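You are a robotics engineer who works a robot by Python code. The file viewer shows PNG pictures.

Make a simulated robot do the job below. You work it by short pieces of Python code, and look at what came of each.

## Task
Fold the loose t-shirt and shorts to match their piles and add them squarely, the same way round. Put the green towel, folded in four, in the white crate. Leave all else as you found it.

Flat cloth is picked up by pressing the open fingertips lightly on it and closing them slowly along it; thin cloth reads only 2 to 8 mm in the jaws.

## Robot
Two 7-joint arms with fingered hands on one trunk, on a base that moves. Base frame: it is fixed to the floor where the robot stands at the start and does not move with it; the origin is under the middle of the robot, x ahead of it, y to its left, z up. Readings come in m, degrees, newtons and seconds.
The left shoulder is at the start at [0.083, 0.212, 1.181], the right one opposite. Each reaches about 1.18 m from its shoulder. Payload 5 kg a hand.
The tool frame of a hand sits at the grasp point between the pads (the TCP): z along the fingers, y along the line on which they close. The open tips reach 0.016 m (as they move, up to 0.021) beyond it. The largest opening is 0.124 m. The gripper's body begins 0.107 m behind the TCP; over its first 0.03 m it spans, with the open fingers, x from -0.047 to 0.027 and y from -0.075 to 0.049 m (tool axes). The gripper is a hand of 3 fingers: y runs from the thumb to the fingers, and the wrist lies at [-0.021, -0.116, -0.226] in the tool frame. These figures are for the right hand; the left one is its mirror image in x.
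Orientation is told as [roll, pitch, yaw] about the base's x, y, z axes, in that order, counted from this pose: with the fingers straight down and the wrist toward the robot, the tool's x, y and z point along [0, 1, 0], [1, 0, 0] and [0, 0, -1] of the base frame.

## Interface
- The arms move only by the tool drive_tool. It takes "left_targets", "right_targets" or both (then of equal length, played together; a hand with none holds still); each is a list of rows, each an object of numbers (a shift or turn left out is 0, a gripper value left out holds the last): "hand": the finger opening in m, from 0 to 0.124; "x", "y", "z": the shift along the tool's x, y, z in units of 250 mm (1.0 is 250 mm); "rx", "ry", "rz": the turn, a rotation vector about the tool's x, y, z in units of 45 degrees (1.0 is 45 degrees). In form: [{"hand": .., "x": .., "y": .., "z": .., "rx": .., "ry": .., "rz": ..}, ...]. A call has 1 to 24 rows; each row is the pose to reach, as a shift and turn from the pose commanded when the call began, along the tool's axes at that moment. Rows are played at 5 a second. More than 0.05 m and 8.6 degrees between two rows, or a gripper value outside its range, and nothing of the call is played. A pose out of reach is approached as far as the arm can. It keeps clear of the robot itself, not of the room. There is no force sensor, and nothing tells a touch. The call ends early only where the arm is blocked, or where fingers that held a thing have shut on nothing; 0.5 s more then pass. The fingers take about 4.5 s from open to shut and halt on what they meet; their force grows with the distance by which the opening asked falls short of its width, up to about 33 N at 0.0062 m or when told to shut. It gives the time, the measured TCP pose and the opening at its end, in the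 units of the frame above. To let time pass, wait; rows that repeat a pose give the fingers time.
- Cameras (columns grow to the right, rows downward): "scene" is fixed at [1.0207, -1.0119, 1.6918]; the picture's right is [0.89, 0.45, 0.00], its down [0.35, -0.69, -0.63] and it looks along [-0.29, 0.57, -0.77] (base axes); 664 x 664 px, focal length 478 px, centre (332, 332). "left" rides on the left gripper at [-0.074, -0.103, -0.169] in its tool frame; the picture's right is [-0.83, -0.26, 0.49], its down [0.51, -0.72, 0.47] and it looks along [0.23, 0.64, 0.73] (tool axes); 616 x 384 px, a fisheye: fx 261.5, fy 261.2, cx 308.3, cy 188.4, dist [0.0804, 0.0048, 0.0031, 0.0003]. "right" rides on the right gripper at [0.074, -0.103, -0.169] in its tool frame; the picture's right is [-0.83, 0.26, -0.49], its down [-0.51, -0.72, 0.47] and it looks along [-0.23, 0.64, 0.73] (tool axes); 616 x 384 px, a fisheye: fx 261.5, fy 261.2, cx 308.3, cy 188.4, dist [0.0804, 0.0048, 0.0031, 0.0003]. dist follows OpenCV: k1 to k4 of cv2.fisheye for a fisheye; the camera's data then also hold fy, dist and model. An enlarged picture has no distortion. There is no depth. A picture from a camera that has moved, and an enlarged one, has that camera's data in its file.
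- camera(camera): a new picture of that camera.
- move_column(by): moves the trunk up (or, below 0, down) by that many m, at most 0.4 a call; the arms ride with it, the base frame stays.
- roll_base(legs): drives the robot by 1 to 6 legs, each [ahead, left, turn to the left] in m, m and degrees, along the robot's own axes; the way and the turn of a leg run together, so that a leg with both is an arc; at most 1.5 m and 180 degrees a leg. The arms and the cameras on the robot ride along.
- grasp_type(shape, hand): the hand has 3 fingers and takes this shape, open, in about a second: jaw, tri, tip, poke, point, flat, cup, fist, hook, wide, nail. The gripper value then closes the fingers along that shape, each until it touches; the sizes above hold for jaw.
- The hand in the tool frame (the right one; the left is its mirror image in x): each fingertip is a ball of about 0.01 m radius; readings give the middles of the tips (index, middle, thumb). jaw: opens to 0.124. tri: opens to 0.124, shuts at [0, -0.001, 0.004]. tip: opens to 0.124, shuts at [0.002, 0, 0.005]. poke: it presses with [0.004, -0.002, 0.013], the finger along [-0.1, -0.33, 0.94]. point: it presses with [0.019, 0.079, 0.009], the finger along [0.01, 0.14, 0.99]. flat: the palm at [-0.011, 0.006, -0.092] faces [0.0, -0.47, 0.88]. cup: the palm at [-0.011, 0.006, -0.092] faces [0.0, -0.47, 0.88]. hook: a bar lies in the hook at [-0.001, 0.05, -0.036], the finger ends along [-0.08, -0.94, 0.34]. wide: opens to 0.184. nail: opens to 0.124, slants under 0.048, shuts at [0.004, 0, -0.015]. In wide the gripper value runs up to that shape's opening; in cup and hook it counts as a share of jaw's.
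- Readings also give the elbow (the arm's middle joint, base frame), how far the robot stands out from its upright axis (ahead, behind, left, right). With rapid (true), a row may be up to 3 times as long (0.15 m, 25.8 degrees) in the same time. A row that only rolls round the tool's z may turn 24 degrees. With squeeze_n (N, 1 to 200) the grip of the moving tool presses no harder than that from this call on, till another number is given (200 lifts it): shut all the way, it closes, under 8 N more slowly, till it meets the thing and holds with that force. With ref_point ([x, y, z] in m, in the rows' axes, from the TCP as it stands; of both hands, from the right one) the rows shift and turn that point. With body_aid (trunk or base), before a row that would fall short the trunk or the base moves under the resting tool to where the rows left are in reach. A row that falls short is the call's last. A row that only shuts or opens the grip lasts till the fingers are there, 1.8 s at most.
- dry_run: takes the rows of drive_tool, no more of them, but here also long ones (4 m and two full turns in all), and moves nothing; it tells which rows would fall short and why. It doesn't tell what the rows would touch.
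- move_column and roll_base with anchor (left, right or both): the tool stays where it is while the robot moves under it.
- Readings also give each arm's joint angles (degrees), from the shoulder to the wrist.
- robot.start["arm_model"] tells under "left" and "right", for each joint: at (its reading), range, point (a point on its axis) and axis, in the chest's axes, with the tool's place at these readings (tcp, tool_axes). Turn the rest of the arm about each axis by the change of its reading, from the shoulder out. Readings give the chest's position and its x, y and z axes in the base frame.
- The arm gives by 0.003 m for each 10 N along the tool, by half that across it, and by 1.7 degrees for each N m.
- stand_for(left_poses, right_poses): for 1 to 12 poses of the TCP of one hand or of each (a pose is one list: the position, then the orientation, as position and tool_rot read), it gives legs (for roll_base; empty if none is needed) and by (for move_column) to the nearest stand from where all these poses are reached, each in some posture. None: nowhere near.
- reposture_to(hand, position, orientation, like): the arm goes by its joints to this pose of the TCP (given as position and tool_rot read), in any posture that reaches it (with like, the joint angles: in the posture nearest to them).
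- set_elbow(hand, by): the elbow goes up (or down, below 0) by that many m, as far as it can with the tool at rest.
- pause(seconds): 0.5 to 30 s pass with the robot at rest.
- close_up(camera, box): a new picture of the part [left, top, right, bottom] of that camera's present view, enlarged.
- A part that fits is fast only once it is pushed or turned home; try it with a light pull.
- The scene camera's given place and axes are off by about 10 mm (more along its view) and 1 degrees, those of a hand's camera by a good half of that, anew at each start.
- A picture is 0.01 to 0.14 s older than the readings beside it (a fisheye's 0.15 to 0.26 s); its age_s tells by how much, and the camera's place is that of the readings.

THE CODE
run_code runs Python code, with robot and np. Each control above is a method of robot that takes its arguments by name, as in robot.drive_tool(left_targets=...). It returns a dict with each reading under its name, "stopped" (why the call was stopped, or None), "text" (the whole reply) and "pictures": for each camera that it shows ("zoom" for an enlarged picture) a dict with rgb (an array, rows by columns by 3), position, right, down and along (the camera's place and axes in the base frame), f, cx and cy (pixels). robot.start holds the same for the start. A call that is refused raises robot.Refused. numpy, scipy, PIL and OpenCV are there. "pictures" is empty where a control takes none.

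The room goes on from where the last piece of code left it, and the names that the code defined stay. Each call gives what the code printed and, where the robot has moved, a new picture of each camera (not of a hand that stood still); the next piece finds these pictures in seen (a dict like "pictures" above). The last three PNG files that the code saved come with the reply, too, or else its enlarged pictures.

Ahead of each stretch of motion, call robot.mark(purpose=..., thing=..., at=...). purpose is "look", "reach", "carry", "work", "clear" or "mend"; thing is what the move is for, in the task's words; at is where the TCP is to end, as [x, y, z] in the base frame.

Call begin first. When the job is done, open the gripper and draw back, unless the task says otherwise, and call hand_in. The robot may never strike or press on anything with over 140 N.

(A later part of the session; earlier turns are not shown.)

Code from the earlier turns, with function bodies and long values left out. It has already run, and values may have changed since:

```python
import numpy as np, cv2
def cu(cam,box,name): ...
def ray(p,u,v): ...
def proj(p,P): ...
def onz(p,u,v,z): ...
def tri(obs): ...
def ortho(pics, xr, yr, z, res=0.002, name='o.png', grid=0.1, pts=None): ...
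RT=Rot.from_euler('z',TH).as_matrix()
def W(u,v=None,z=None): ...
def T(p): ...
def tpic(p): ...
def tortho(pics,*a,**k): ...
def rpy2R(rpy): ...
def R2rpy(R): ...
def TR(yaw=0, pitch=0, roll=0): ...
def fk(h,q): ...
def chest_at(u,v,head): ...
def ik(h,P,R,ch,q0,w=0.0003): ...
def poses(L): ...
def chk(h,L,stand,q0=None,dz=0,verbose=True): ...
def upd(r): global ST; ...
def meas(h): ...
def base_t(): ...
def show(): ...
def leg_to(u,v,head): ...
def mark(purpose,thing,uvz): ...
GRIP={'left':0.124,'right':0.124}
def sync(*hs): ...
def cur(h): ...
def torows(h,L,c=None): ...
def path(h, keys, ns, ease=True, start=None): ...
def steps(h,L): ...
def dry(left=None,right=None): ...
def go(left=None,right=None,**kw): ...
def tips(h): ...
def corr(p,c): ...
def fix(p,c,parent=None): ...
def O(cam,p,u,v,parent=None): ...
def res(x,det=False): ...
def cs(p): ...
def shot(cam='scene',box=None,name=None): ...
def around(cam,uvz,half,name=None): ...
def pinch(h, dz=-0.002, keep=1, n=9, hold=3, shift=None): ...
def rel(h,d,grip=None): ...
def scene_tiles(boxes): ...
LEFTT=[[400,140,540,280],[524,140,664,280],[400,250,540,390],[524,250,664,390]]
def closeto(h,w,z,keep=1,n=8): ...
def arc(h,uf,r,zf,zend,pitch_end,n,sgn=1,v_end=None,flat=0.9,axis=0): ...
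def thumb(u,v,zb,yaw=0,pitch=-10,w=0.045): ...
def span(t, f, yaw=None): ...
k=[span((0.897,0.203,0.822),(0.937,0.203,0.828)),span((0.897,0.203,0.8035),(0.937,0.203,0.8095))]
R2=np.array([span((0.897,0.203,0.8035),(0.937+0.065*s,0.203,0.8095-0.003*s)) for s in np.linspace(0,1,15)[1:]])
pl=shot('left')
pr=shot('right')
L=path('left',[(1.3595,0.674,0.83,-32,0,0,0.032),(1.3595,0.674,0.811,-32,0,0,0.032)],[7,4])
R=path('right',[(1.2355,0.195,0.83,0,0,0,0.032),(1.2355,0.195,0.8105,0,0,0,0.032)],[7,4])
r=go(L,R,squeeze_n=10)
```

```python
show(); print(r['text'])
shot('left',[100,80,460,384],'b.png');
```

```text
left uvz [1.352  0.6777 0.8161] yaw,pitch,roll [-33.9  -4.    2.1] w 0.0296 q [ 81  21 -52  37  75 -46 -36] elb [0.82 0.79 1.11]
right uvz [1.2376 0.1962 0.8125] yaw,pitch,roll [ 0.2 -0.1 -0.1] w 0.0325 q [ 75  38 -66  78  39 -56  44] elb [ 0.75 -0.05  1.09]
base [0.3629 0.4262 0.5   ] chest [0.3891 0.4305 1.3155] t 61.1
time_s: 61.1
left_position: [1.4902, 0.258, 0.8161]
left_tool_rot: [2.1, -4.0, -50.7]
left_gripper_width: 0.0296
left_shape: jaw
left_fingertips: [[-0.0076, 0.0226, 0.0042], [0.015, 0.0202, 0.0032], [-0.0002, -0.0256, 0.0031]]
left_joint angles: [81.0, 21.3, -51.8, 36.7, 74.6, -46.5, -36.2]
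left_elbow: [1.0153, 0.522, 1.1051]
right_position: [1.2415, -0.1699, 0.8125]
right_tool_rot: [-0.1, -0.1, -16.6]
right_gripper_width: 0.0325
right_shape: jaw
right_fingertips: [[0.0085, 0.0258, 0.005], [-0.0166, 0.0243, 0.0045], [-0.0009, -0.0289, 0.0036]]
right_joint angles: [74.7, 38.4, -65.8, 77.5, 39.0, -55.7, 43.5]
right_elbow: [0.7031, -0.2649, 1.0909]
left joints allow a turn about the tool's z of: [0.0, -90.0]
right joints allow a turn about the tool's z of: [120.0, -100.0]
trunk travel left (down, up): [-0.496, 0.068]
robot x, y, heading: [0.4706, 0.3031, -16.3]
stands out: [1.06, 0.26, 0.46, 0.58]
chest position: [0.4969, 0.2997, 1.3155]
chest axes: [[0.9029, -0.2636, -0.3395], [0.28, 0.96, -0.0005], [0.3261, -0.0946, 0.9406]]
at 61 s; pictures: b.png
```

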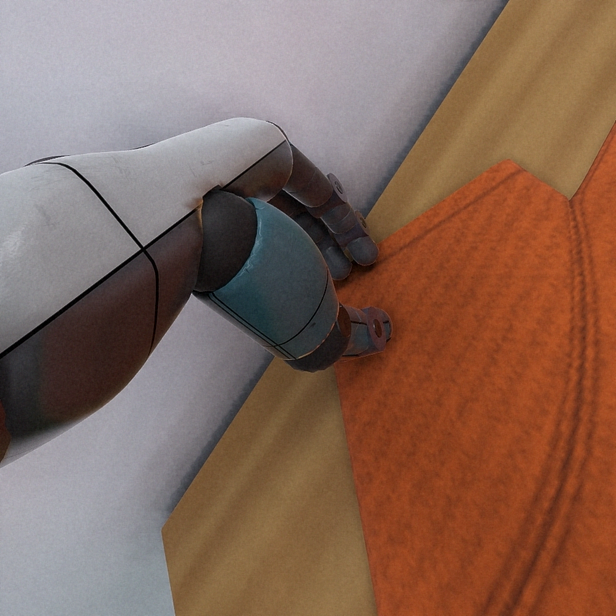

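```python
def closing(c,z,keep,wend=0.012,step=0.0045,hold=4,ease=0.001):
    c=np.array(c,float); y=T(TR(*c[3:6])[:,1]); y[2]=0; n=int(np.ceil((c[6]-wend)/step)); out=[]
    for i in range(1,n+1):
        q=c.copy(); s=i/n; q[:3]+=y*keep*(c[6]-wend)/2*s; q[2]=z; q[6]=c[6]+(wend-c[6])*s; out.append(q)
    q=out[-1].copy(); q[:3]+=y*keep*0.003; q[6]=0.006; out.append(q)
    q=q.copy(); q[6]=0; q[2]+=ease
    return np.array(out+[q]*hold)
c=np.array([1.346,0.681,0.811,-32,-1,0,0.032])
L=np.r_[[c,c],closing(c,0.8105,-1)]
R=np.r_[[cur('right')]*2,closing(cur('right'),0.8095,-1)]
mark('work','loose t-shirt, pinch the far side',R[-1])
r=go(L,R,squeeze_n=8); show()
around('scene',(1.22,0.19,0.81),40,'a.png');shot('left',[240,170,380,320],'b.png');shot('right',[240,170,380,320],'c.png');
```

```text
left meas-cmd [0.0006 0.0003 0.0012] w 0.0168 tips [[-0.0085, 0.018, 0.004], [0.0159, 0.0164, 0.0048], [-0.0009, -0.0144, 0.0016]]
right meas-cmd [ 0.0067  0.0006 -0.0001] w 0.0199 tips [[0.0076, 0.0157, 0.0033], [-0.0148, 0.0177, 0.0023], [0.0009, -0.0121, 0.001]]
left uvz [1.3356 0.6882 0.8127] yaw,pitch,roll [-31.9  -1.1  -0.1] w 0.0168 q [ 80  24 -54  42  74 -49 -29] elb [0.81 0.82 1.1 ]
right uvz [1.2292 0.1956 0.8104] yaw,pitch,roll [ 0.1 -0.3 -0.1] w 0.0199 q [ 74  40 -67  80  38 -56  46] elb [ 0.74 -0.06  1.09]
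base [0.3629 0.4261 0.5   ] chest [0.3953 0.4301 1.3148] t 64.1
at 64 s; pictures: scene, right, left, a.png, b.png, c.png
```

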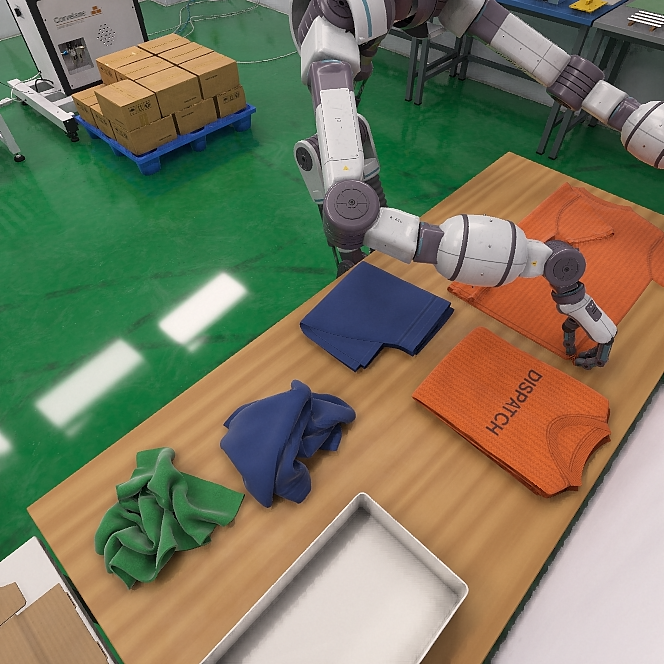

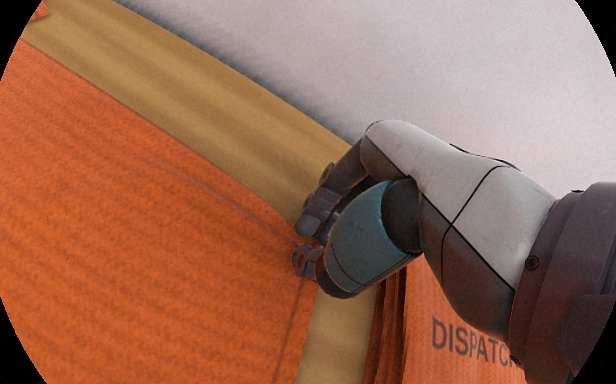

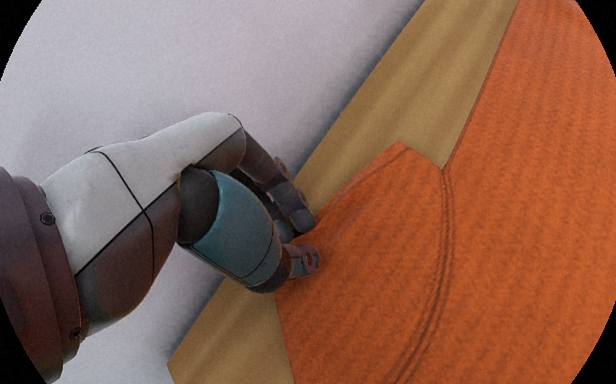

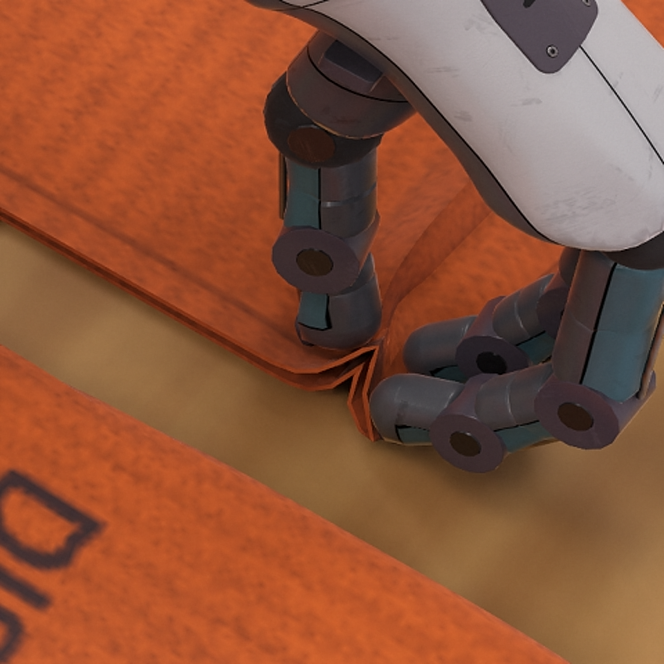

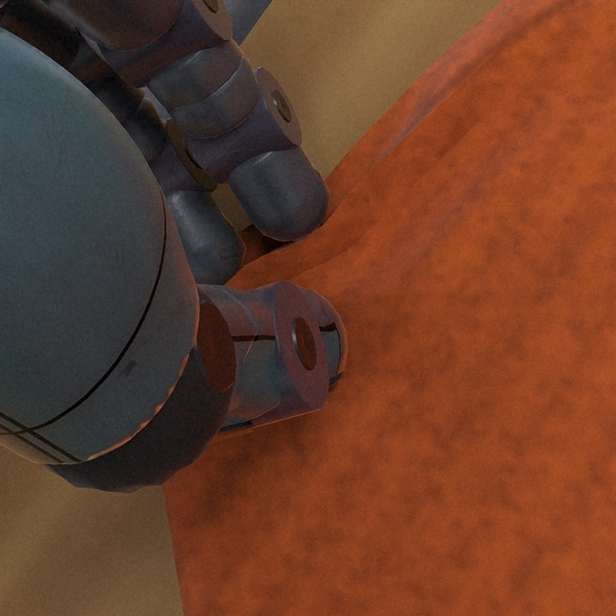

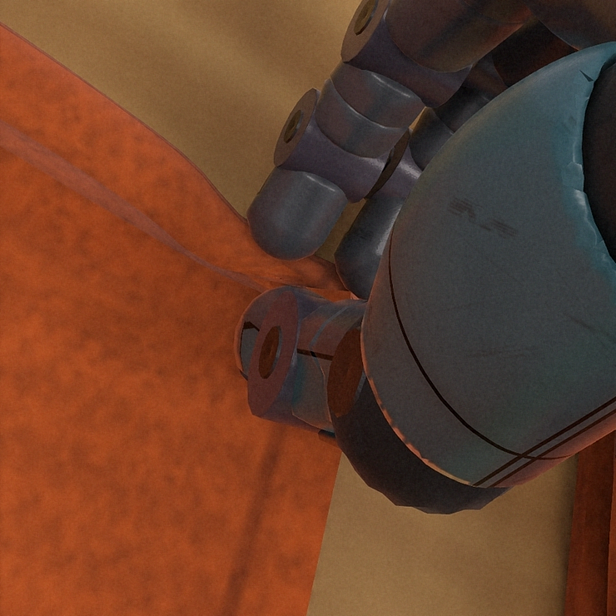

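```python
L=np.array([rel('left',(0,0,0.0005))]*2+[rel('left',(0,0,0.001))]*3)
R=np.array([rel('right',(0.002,0,0.001))]*2+[rel('right',(0.002,0,0.002))]*3)
r=go(L,R,squeeze_n=13)
shot('left',[240,170,380,320],'b.png');shot('right',[240,170,380,320],'c.png');
```

```text
left meas-cmd [ 0.0007 -0.0002 -0.0001] w 0.0067 tips [[-0.0077, 0.0123, 0.0047], [0.016, 0.0106, 0.004], [-0.0011, -0.0078, 0.0019]]
right meas-cmd [ 0.0058  0.001  -0.0015] w 0.0078 tips [[0.008, 0.0103, 0.0042], [-0.0155, 0.0107, 0.003], [0.0017, -0.0081, 0.0022]]
at 67 s; pictures: scene, right, left, b.png, c.png
```

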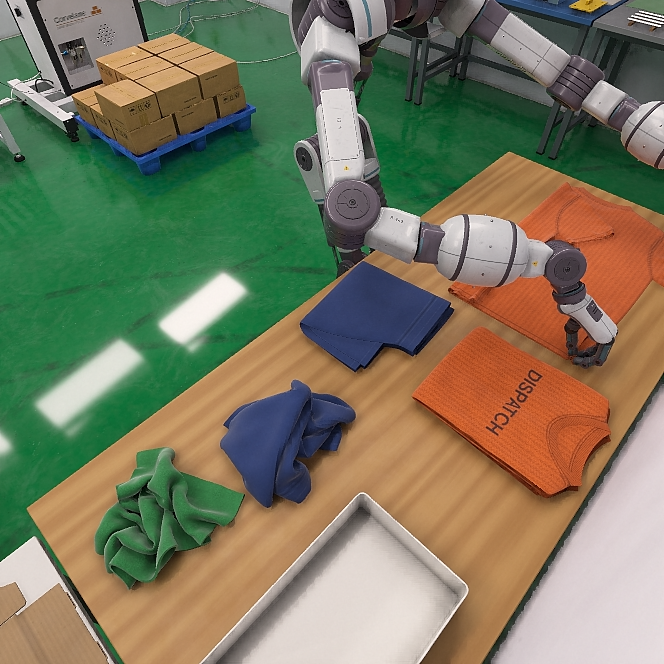

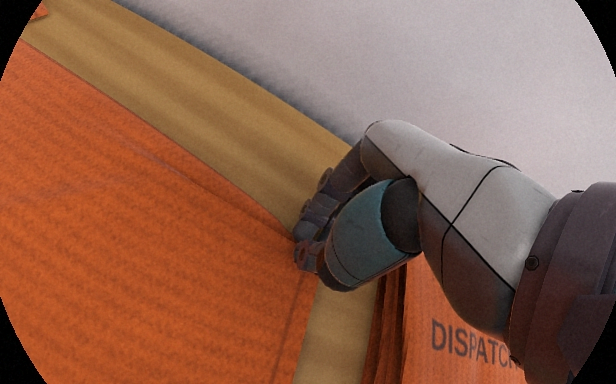

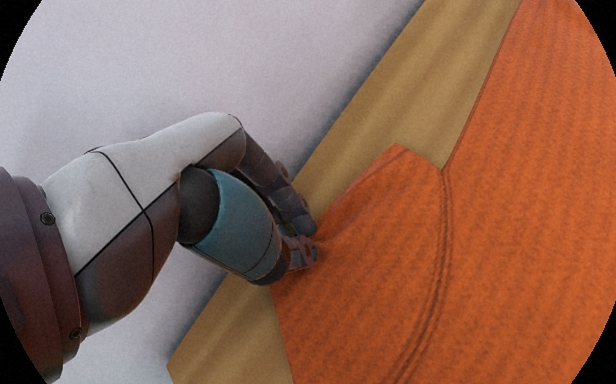

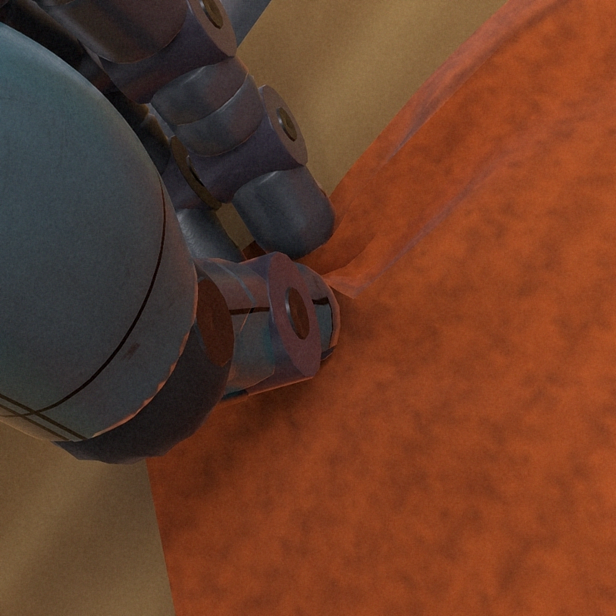

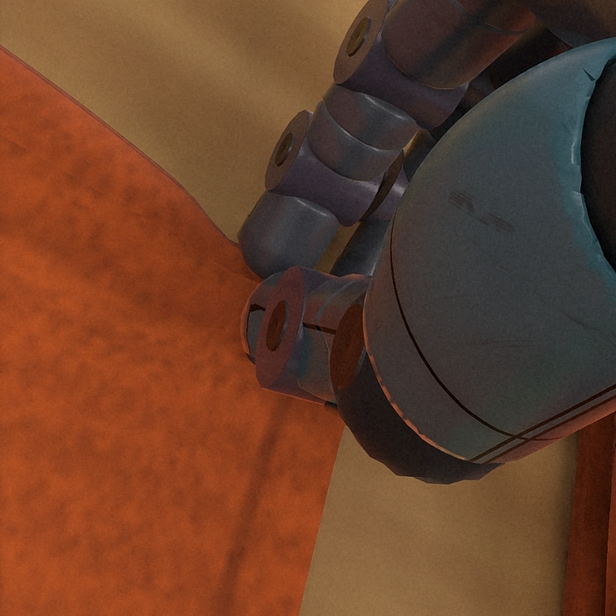

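```python
sync('right')
L=path('left',[rel('left',(-0.006,0,0.03))],[4]);R=path('right',[rel('right',(-0.004,0,0.022))],[4])
mark('work','loose t-shirt, fold the far side in',R[-1])
r=go(L,R); show()
around('scene',(1.22,0.19,0.82),40,'a.png');shot('left',[200,120,460,380],'b.png');
```

```text
left meas-cmd [ 0.0008  0.0005 -0.001 ] w 0.0034 tips [[-0.0097, 0.0108, 0.0051], [0.0153, 0.0074, 0.0039], [0.0008, -0.0073, 0.0029]]
right meas-cmd [-0.0059 -0.0005  0.0008] w 0.0013 tips [[0.0078, 0.007, 0.0043], [-0.0155, 0.0085, 0.0046], [0.0001, -0.0054, 0.0023]]
left uvz [1.3298 0.6884 0.8415] yaw,pitch,roll [-32.   -1.1  -0.1] w 0.0034 q [ 81  27 -54  48  72 -51 -25] elb [0.8  0.84 1.11]
right uvz [1.2204 0.1955 0.8338] yaw,pitch,roll [ 0.2 -0.1 -0.2] w 0.0013 q [ 75  42 -66  84  39 -59  46] elb [ 0.74 -0.07  1.1 ]
base [0.3629 0.4261 0.5   ] chest [0.396  0.4299 1.3146] t 69.0
at 69 s; pictures: scene, right, left, a.png, b.png
```

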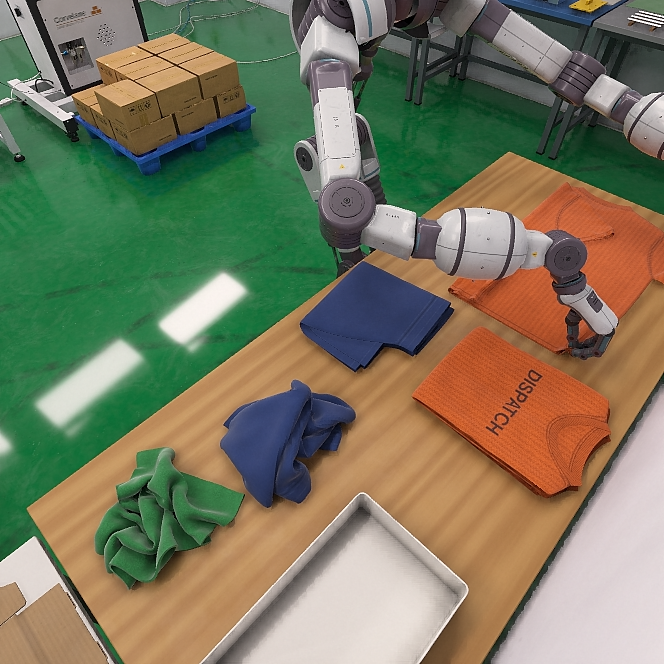

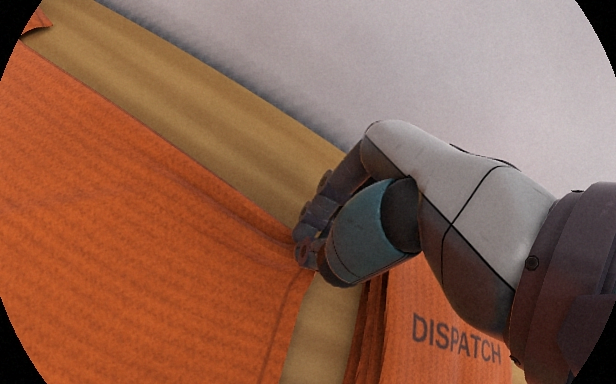

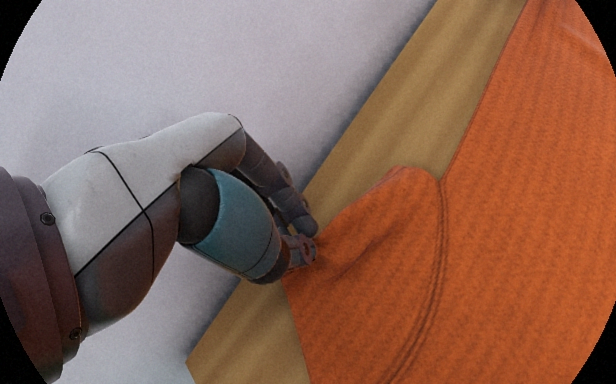

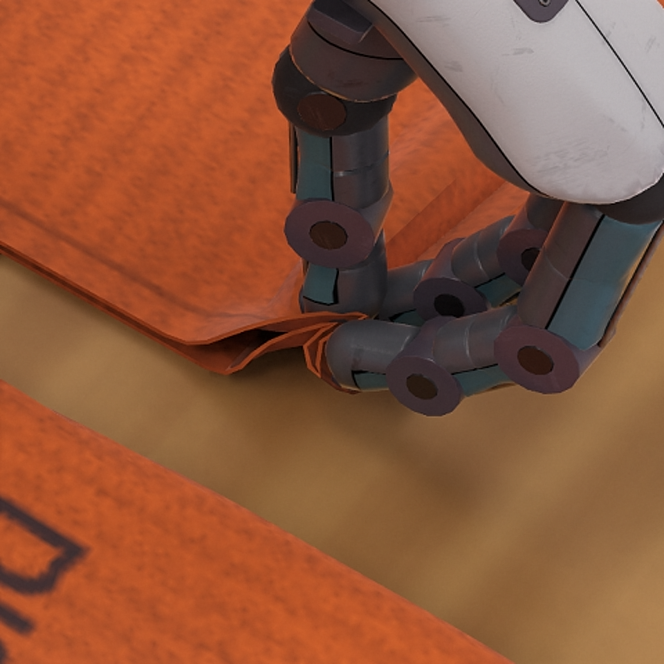

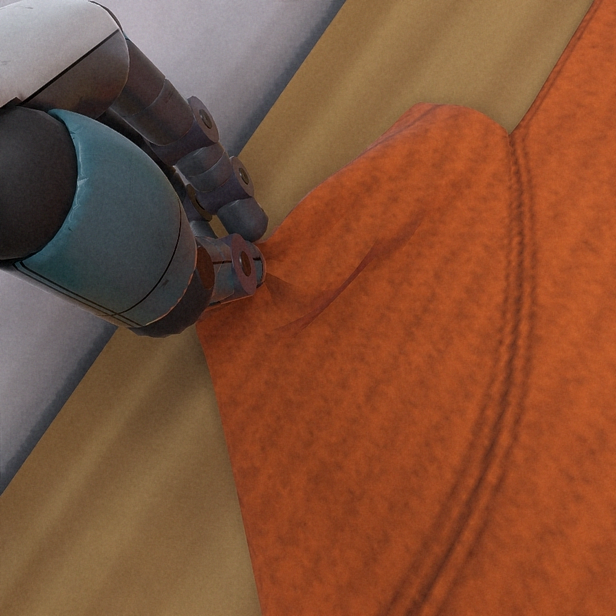

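```python
sync()
L=arc('left',1.156,0.186,0.807,0.832,-35,20,sgn=-1,v_end=0.686,flat=0.85); R=arc('right',1.154,0.071,0.806,0.827,-35,20,sgn=-1,v_end=0.193,flat=0.95)
s_=np.linspace(0,1,21)[1:]; L[:,3]=-32+(20+32)*(3*s_**2-2*s_**3); L[:,5]=0; R[:,5]=0;R[:,3]=0
print(L[[5,9,-1]],R[[5,9,-1]],steps('left',L)); dry(L,R)
mark('work','loose t-shirt, fold the far side in',L[-1])
r=go(L,R,squeeze_n=8); show()
tortho(scene_tiles(LEFTT),(0.8,1.3),(0.1,0.9),0.807,res=0.0008,name='o.png',grid=0.05);
tortho([shot('left')],(0.8,1.3),(0.1,0.9),0.807,res=0.0008,name='ol.png',grid=0.05);
tortho([shot('right')],(0.8,1.3),(0.1,0.9),0.807,res=0.0008,name='or.png',grid=0.05);
```

```text
[[  1.2645   0.6878   0.9344 -20.768   -9.8462   0.       0.    ]
 [  1.1504   0.6872   0.9613  -6.     -18.05     0.       0.    ]
 [  0.9717   0.686    0.832   20.     -35.       0.       0.    ]] [[  1.1911   0.1948   0.8652   0.      -9.1042   0.       0.    ]
 [  1.1506   0.1942   0.8738   0.     -17.55     0.       0.    ]
 [  1.0862   0.193    0.827    0.     -35.       0.       0.    ]] (np.float64(0.03176372587488694), np.float64(4.4247279130180415))
every row is in reach
left fingertips at the last pose, as now bent (base frame): [[1.14, 0.367, 0.835], [1.136, 0.391, 0.834], [1.124, 0.375, 0.827]]
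right fingertips at the last pose, as now bent (base frame): [[1.107, -0.125, 0.829], [1.101, -0.147, 0.829], [1.093, -0.129, 0.823]]
STOPPED: stopped in row 20 (left hand): the held thing left the tool; the commanded pose is now the measured one
time_s: 73.8
left_position: [1.1276, 0.3757, 0.8324]
left_tool_rot: [0.2, -35.1, 3.0]
left_gripper_width: 0.0
left_shape: jaw
left_fingertips: [[-0.0076, 0.0094, 0.0043], [0.0152, 0.0068, 0.005], [-0.0005, -0.0063, 0.0027]]
left_joint angles: [29.3, 48.4, -48.7, 124.3, -34.2, -76.6, 85.5]
left_elbow: [0.751, 0.8001, 0.979]
right_position: [1.0956, -0.1297, 0.8278]
right_tool_rot: [0.3, -34.9, -17.1]
right_gripper_width: 0.0
right_shape: jaw
right_fingertips: [[0.0087, 0.0077, 0.0038], [-0.015, 0.0095, 0.0044], [0.0005, -0.006, 0.0027]]
right_joint angles: [46.4, 54.0, -58.7, 111.7, -24.5, -50.6, 87.9]
right_elbow: [0.505, -0.3081, 1.043]
left joints allow a turn about the tool's z of: [310.0, -150.0]
right joints allow a turn about the tool's z of: [190.0, -100.0]
trunk travel left (down, up): [-0.496, 0.067]
robot x, y, heading: [0.4706, 0.303, -16.3]
stands out: [0.76, 0.26, 0.65, 0.67]
chest position: [0.5033, 0.2971, 1.3156]
chest axes: [[0.9014, -0.2636, -0.3435], [0.2807, 0.9598, 0.0], [0.3297, -0.0964, 0.9392]]
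stopped in row 20 (left hand): the held thing left the tool; the commanded pose is now the measured one
left uvz [0.9709 0.6856 0.8324] yaw,pitch,roll [ 19.8 -35.1   0.2] w 0.0 q [ 29  48 -49 124 -34 -77  86] elb [0.49 0.98 0.98]
right uvz [1.0863 0.1925 0.8278] yaw,pitch,roll [ -0.3 -34.9   0.3] w 0.0 q [ 46  54 -59 112 -24 -51  88] elb [ 0.57 -0.15  1.04]
base [0.3629 0.4261 0.5   ] chest [0.3959 0.4299 1.3156] t 73.8
at 74 s; pictures: scene, right, left, o.png, ol.png, or.png
```

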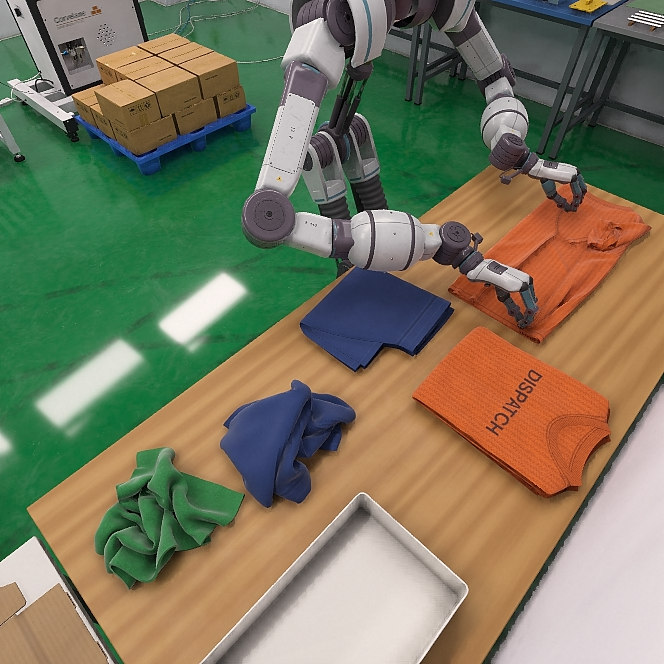

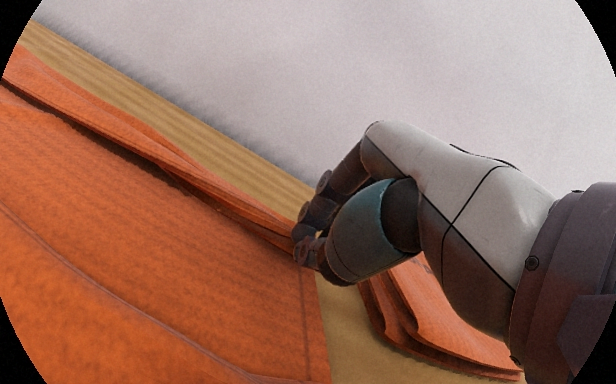

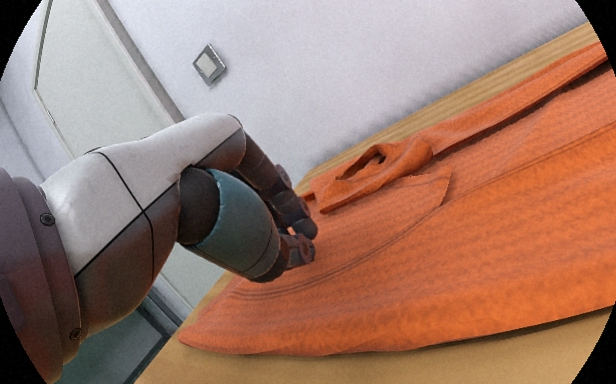

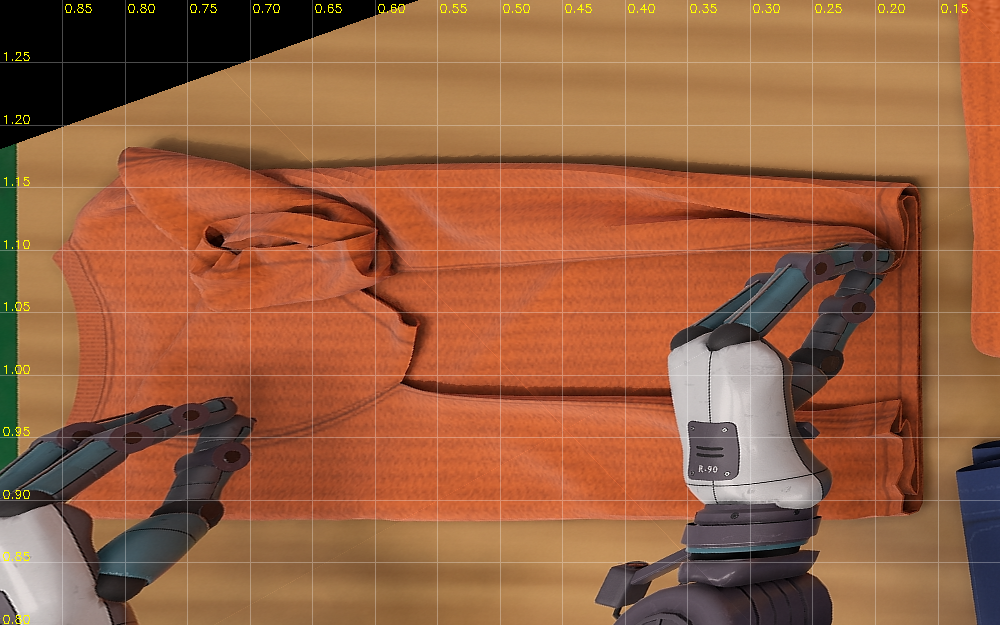

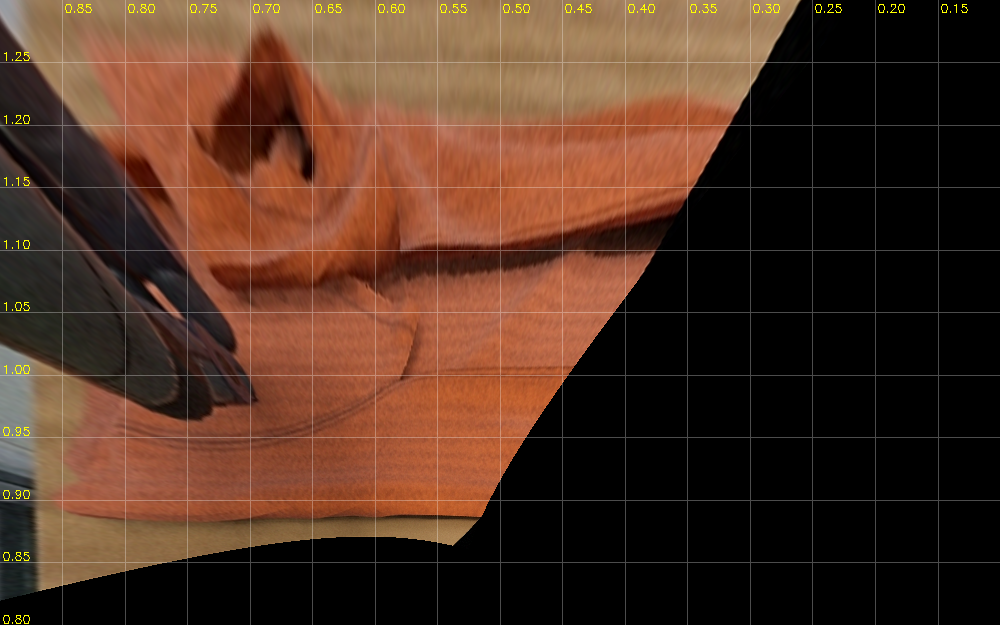

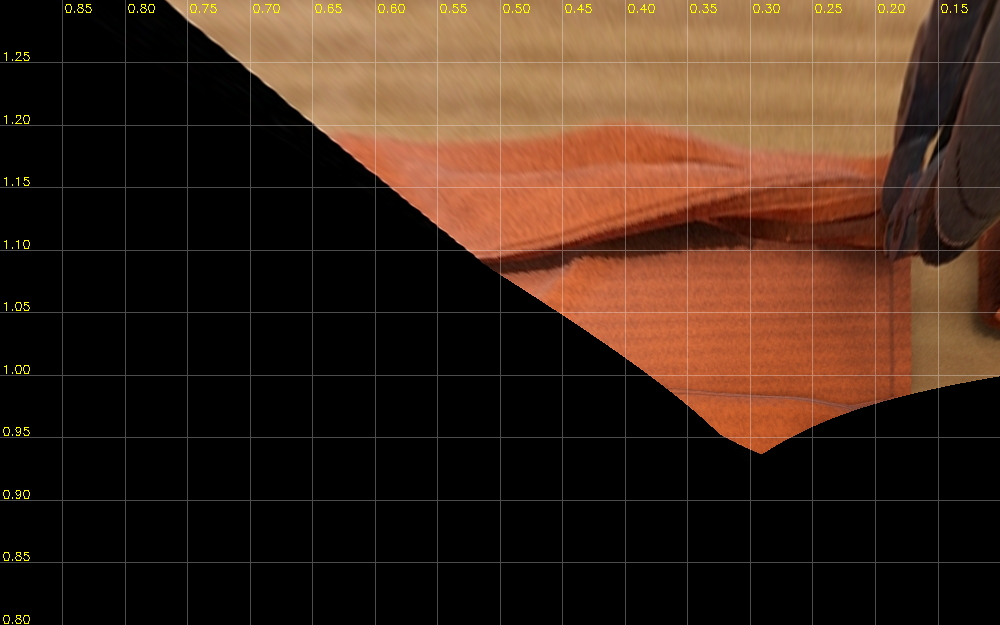

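```python
a=around('scene',(1.11,0.69,0.82),45,'a.png');b=shot('left',[290,110,470,240],'b.png');around('scene',(1.10,0.2,0.82),45,'c.png');
```

```text
at 74 s; pictures: a.png, b.png, c.png
```

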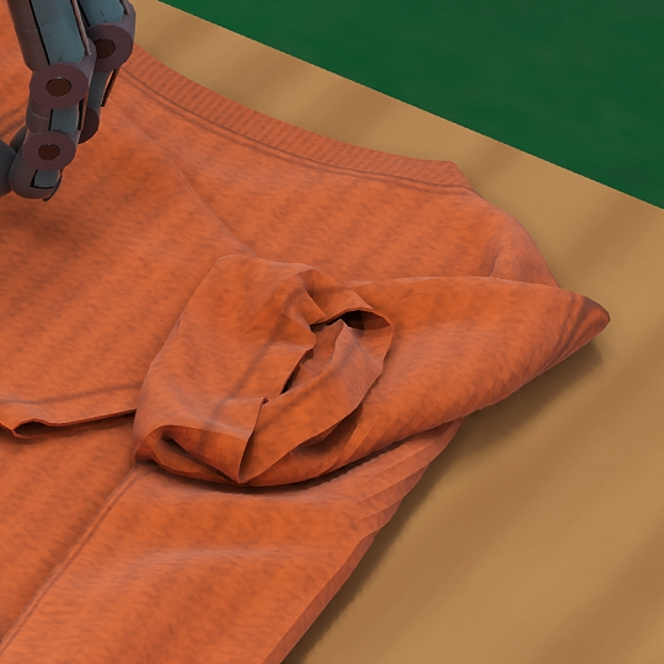

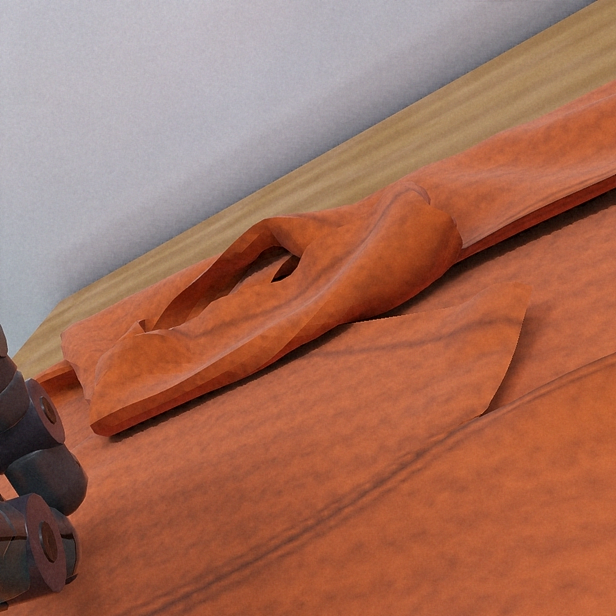

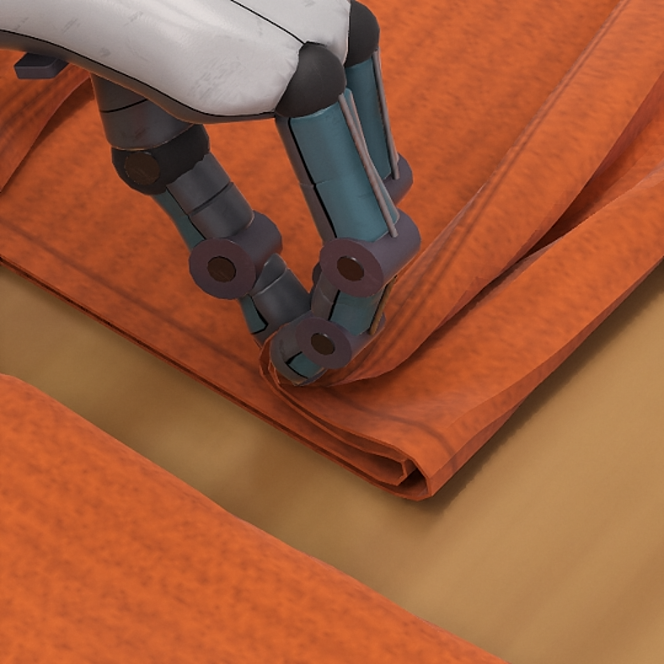

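```python
GRIP['left']=0.0
L=path('left',[(1.0,0.69,0.87,10,-25,0,0.03),(1.095,0.70,0.885,0,-5,0,0.05)],[5,6])
mark('mend','loose t-shirt, grip the far cuff again',(1.11,0.70,0.83))
r=go(left=L)
a=around('scene',(1.11,0.69,0.82),45,'a.png');b2=shot('left',[250,170,450,370],'b.png');
```

```text
left meas-cmd [0.0002 0.     0.0005] w 0.0485 tips [[-0.0076, 0.0341, 0.0053], [0.0148, 0.0342, 0.0046], [-0.0001, -0.0359, 0.003]]
at 77 s; pictures: scene, left, a.png, b.png
```

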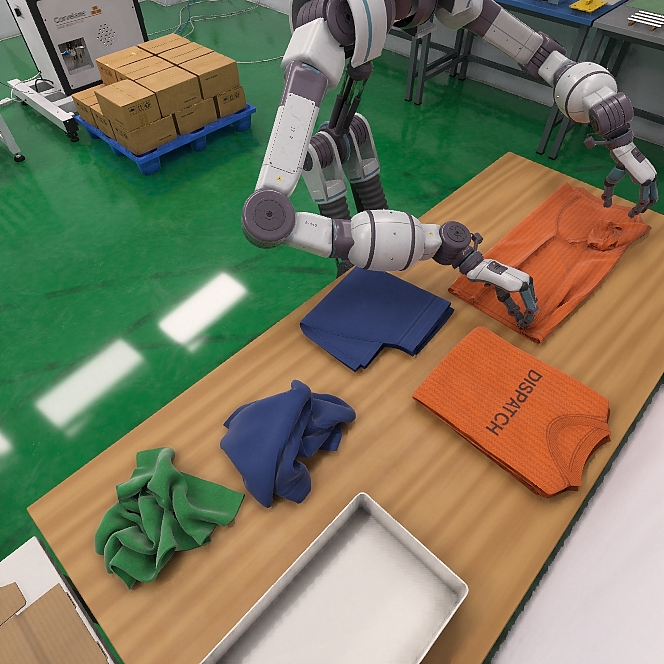

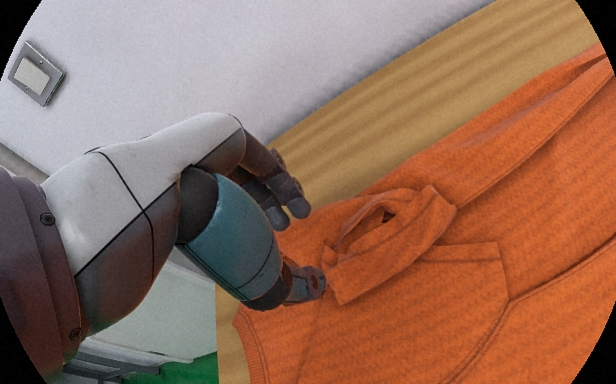

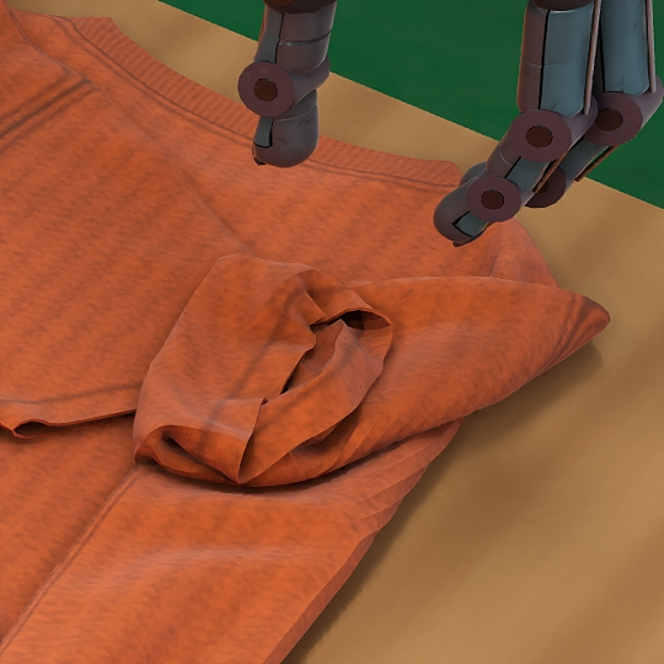

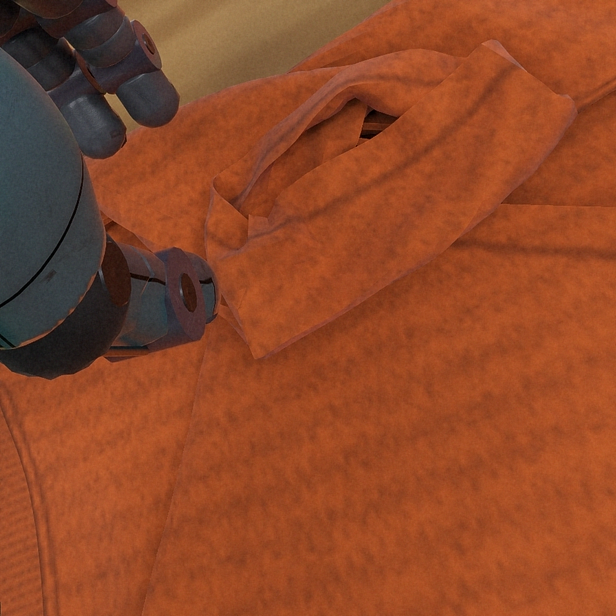

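```python
def tt(*obs):
    X,e=tri(list(obs)); return T(X).round(4),e
print('D corner',tt((a,391,324),(b2,214,184)))
print('C corner',tt((a,238,482),(b2,497,42)))
print('cuff notch',tt((a,310,324),(b2,249,220)))
print('kink',tt((a,262,400),(b2,462,62)))
print('apex corner',tt((a,222,257),(b2,256,357)))
print('apex other',tt((a,152,433),(b2,574,100)))
print('inner',tt((a,341,320),(b2,246,218)))
tortho([b2],(1.0,1.2),(0.55,0.85),0.83,res=0.0004,name='ol.png',grid=0.025);
tortho([a],(1.0,1.2),(0.55,0.85),0.83,res=0.0004,name='o.png',grid=0.025);
```

```text
D corner (array([1.1235, 0.7   , 0.8283]), [0.0001, 0.0001])
C corner (array([1.1201, 0.5787, 0.822 ]), [0.0018, 0.0018])
cuff notch (array([1.1013, 0.6904, 0.823 ]), [0.0031, 0.0031])
kink (array([1.1085, 0.5964, 0.8435]), [0.0011, 0.0011])
apex corner (array([1.0563, 0.7059, 0.8219]), [0.0007, 0.0007])
apex other (array([1.0845, 0.5737, 0.8277]), [0.0005, 0.0005])
inner (array([1.1067, 0.6938, 0.824 ]), [0.0014, 0.0014])
at 77 s; pictures: ol.png, o.png
```

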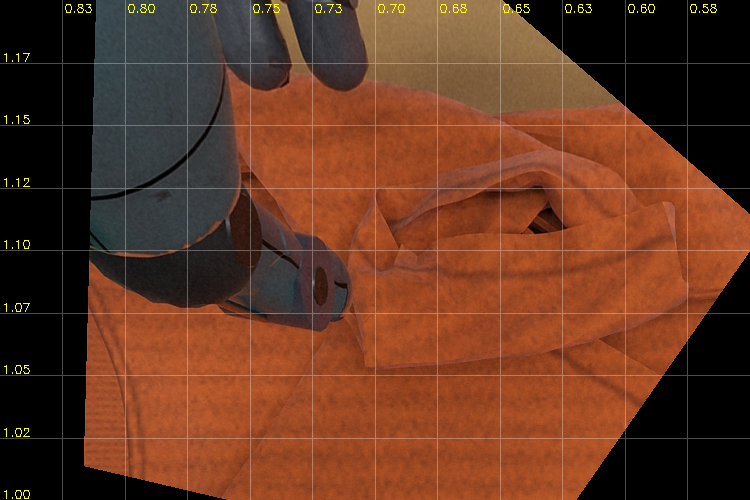

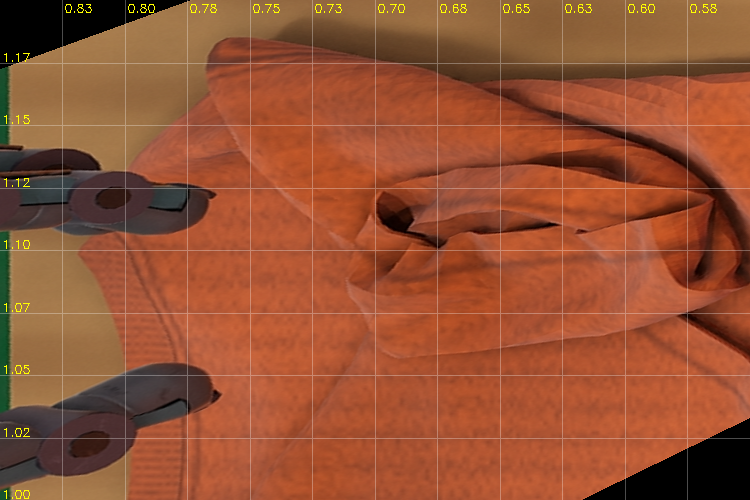

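```python
L1=path('left',[(1.110,0.681,0.85,0,0,0,0.048),(1.110,0.681,0.8285,0,0,0,0.048)],[4,4])
L2=closing(L1[-1],0.828,-0.6,step=0.005)
L3=path('left',[L2[-1]+[-0.015,0,0.035,0,-3,0,0]],[5],start=L2[-1])
mark('mend','loose t-shirt, grip the far cuff again',L2[-1])
r=go(left=np.r_[L1,L2],squeeze_n=8)
r=go(left=L3)
a=around('scene',(1.09,0.69,0.84),45,'a.png');b2=shot('left',[250,170,450,370],'b.png');
```

```text
left meas-cmd [-0.     -0.0002 -0.0002] w 0.0147 tips [[-0.0081, 0.0125, 0.003], [0.0145, 0.0173, 0.0036], [-0.0018, -0.0112, 0.0008]]
left meas-cmd [-0.0003 -0.0001 -0.0004] w 0.0105 tips [[-0.0081, 0.011, 0.0037], [0.0152, 0.0132, 0.0038], [-0.0017, -0.0097, 0.0024]]
at 83 s; pictures: scene, left, a.png, b.png
```

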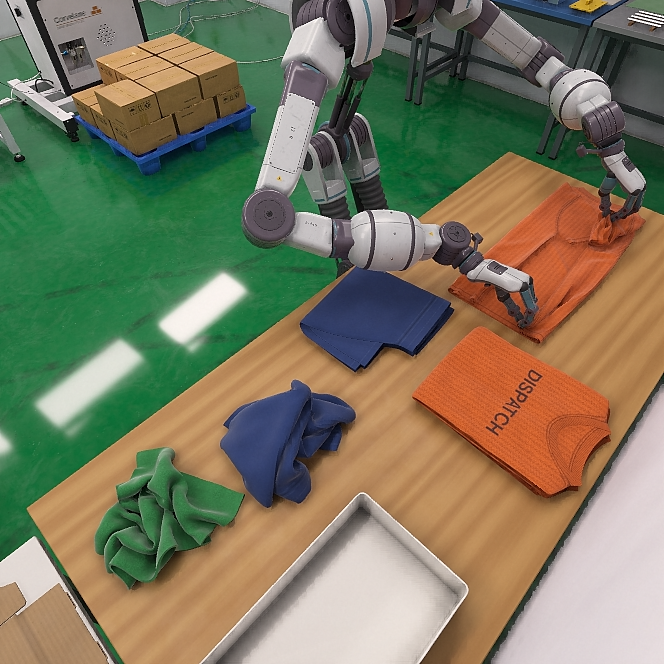

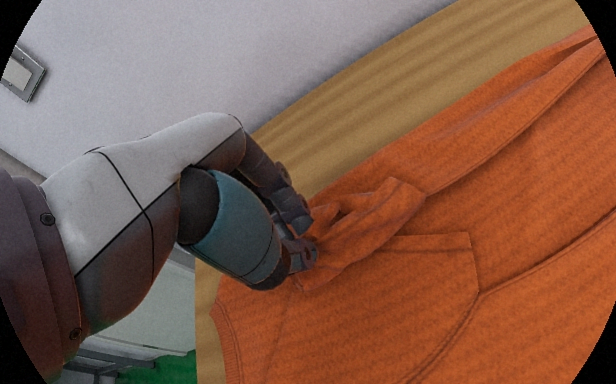

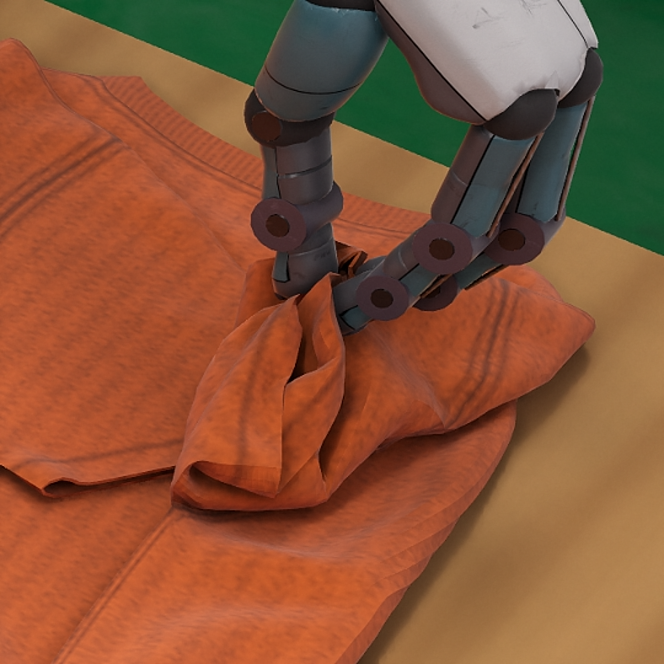

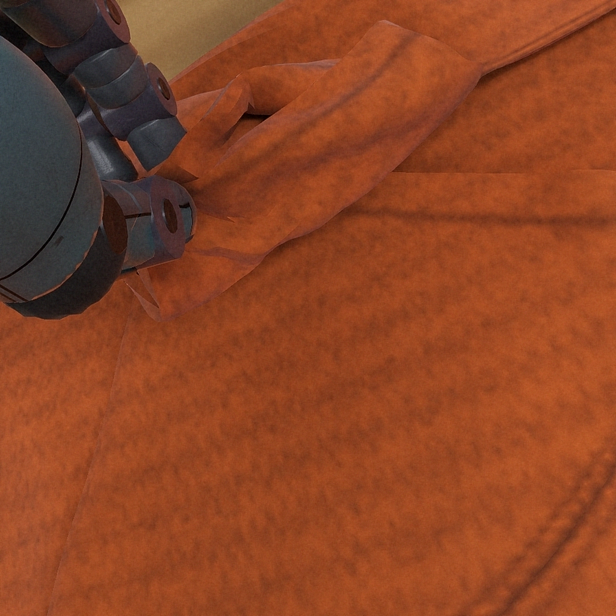

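```python
L=path('left',[(1.04,0.682,0.885,8,-15,0,0),(0.975,0.685,0.84,15,-35,0,0)],[5,7])
mark('work','loose t-shirt, lay the far sleeve across',L[-1])
r=go(left=L)
a=around('scene',(1.06,0.69,0.82),60,'a.png')
tortho(scene_tiles(LEFTT),(0.8,1.3),(0.1,0.9),0.808,res=0.0008,name='o.png',grid=0.05);
```

```text
left meas-cmd [0.0001 0.0001 0.0006] w 0.0105 tips [[-0.0081, 0.011, 0.0037], [0.0152, 0.0132, 0.0038], [-0.0017, -0.0097, 0.0024]]
at 86 s; pictures: scene, left, a.png, o.png
```

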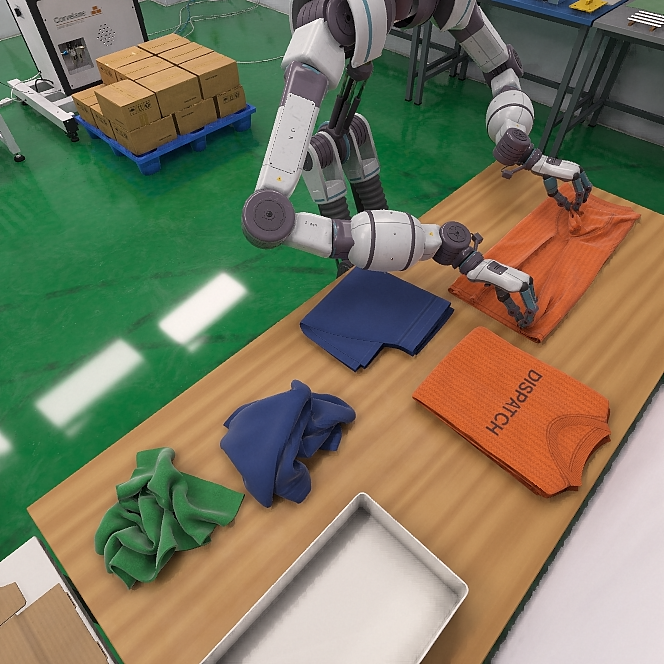

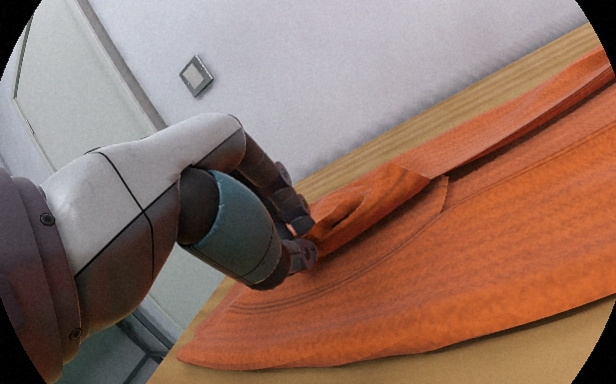

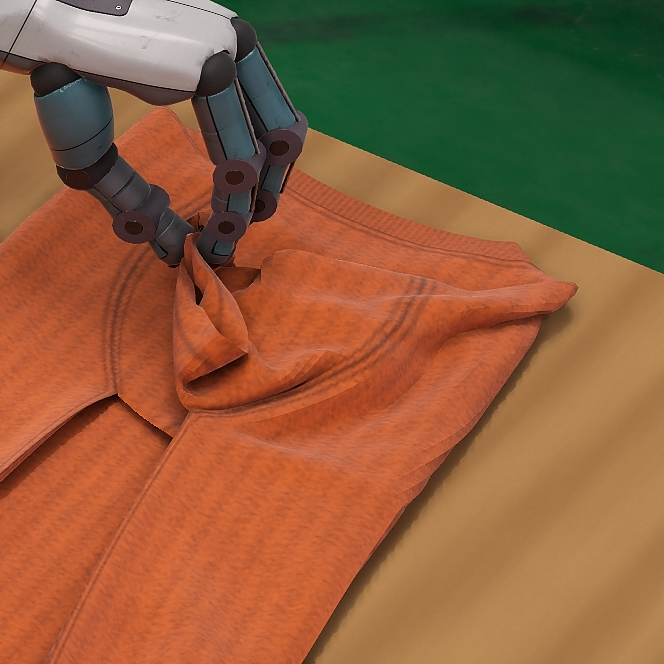

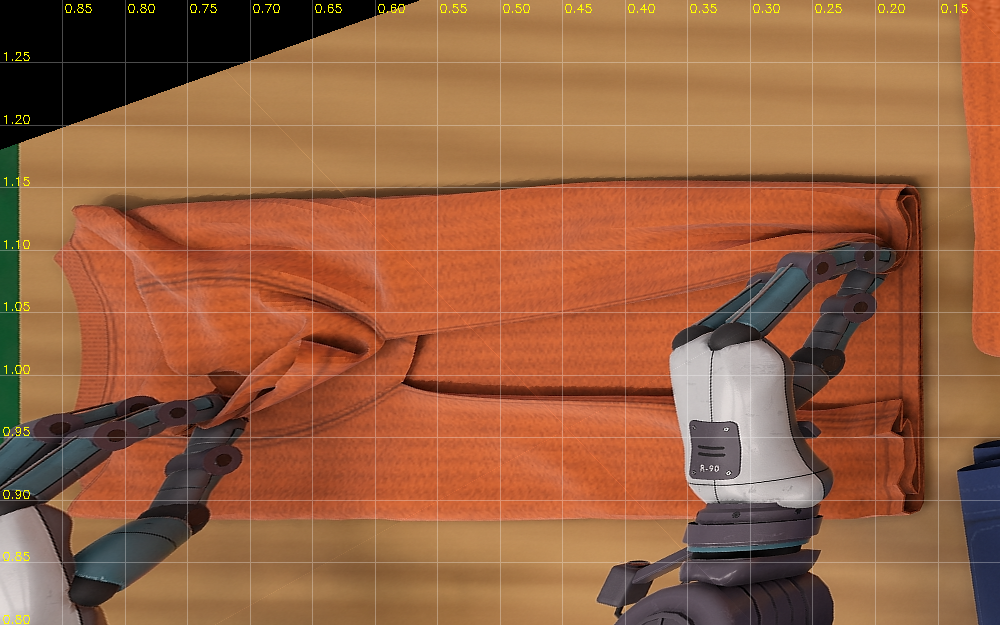

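```python
L=path('left',[(1.05,0.688,0.925,10,-22,0,0),(1.14,0.69,0.955,0,-5,0,0),(1.225,0.69,0.915,0,0,0,0)],[4,4,5])
mark('mend','loose t-shirt, reset the far fold line',(1.015,0.688,0.835))
r=go(left=L)
a=around('scene',(1.12,0.69,0.84),60,'a.png')
tortho(scene_tiles(LEFTT),(0.8,1.3),(0.1,0.9),0.805,res=0.0008,name='o.png',grid=0.05);
```

```text
left meas-cmd [ 0.0002 -0.0005  0.    ] w 0.0103 tips [[-0.0077, 0.0098, 0.0027], [0.0152, 0.0132, 0.0038], [-0.0017, -0.0097, 0.0024]]
at 90 s; pictures: scene, left, a.png, o.png
```

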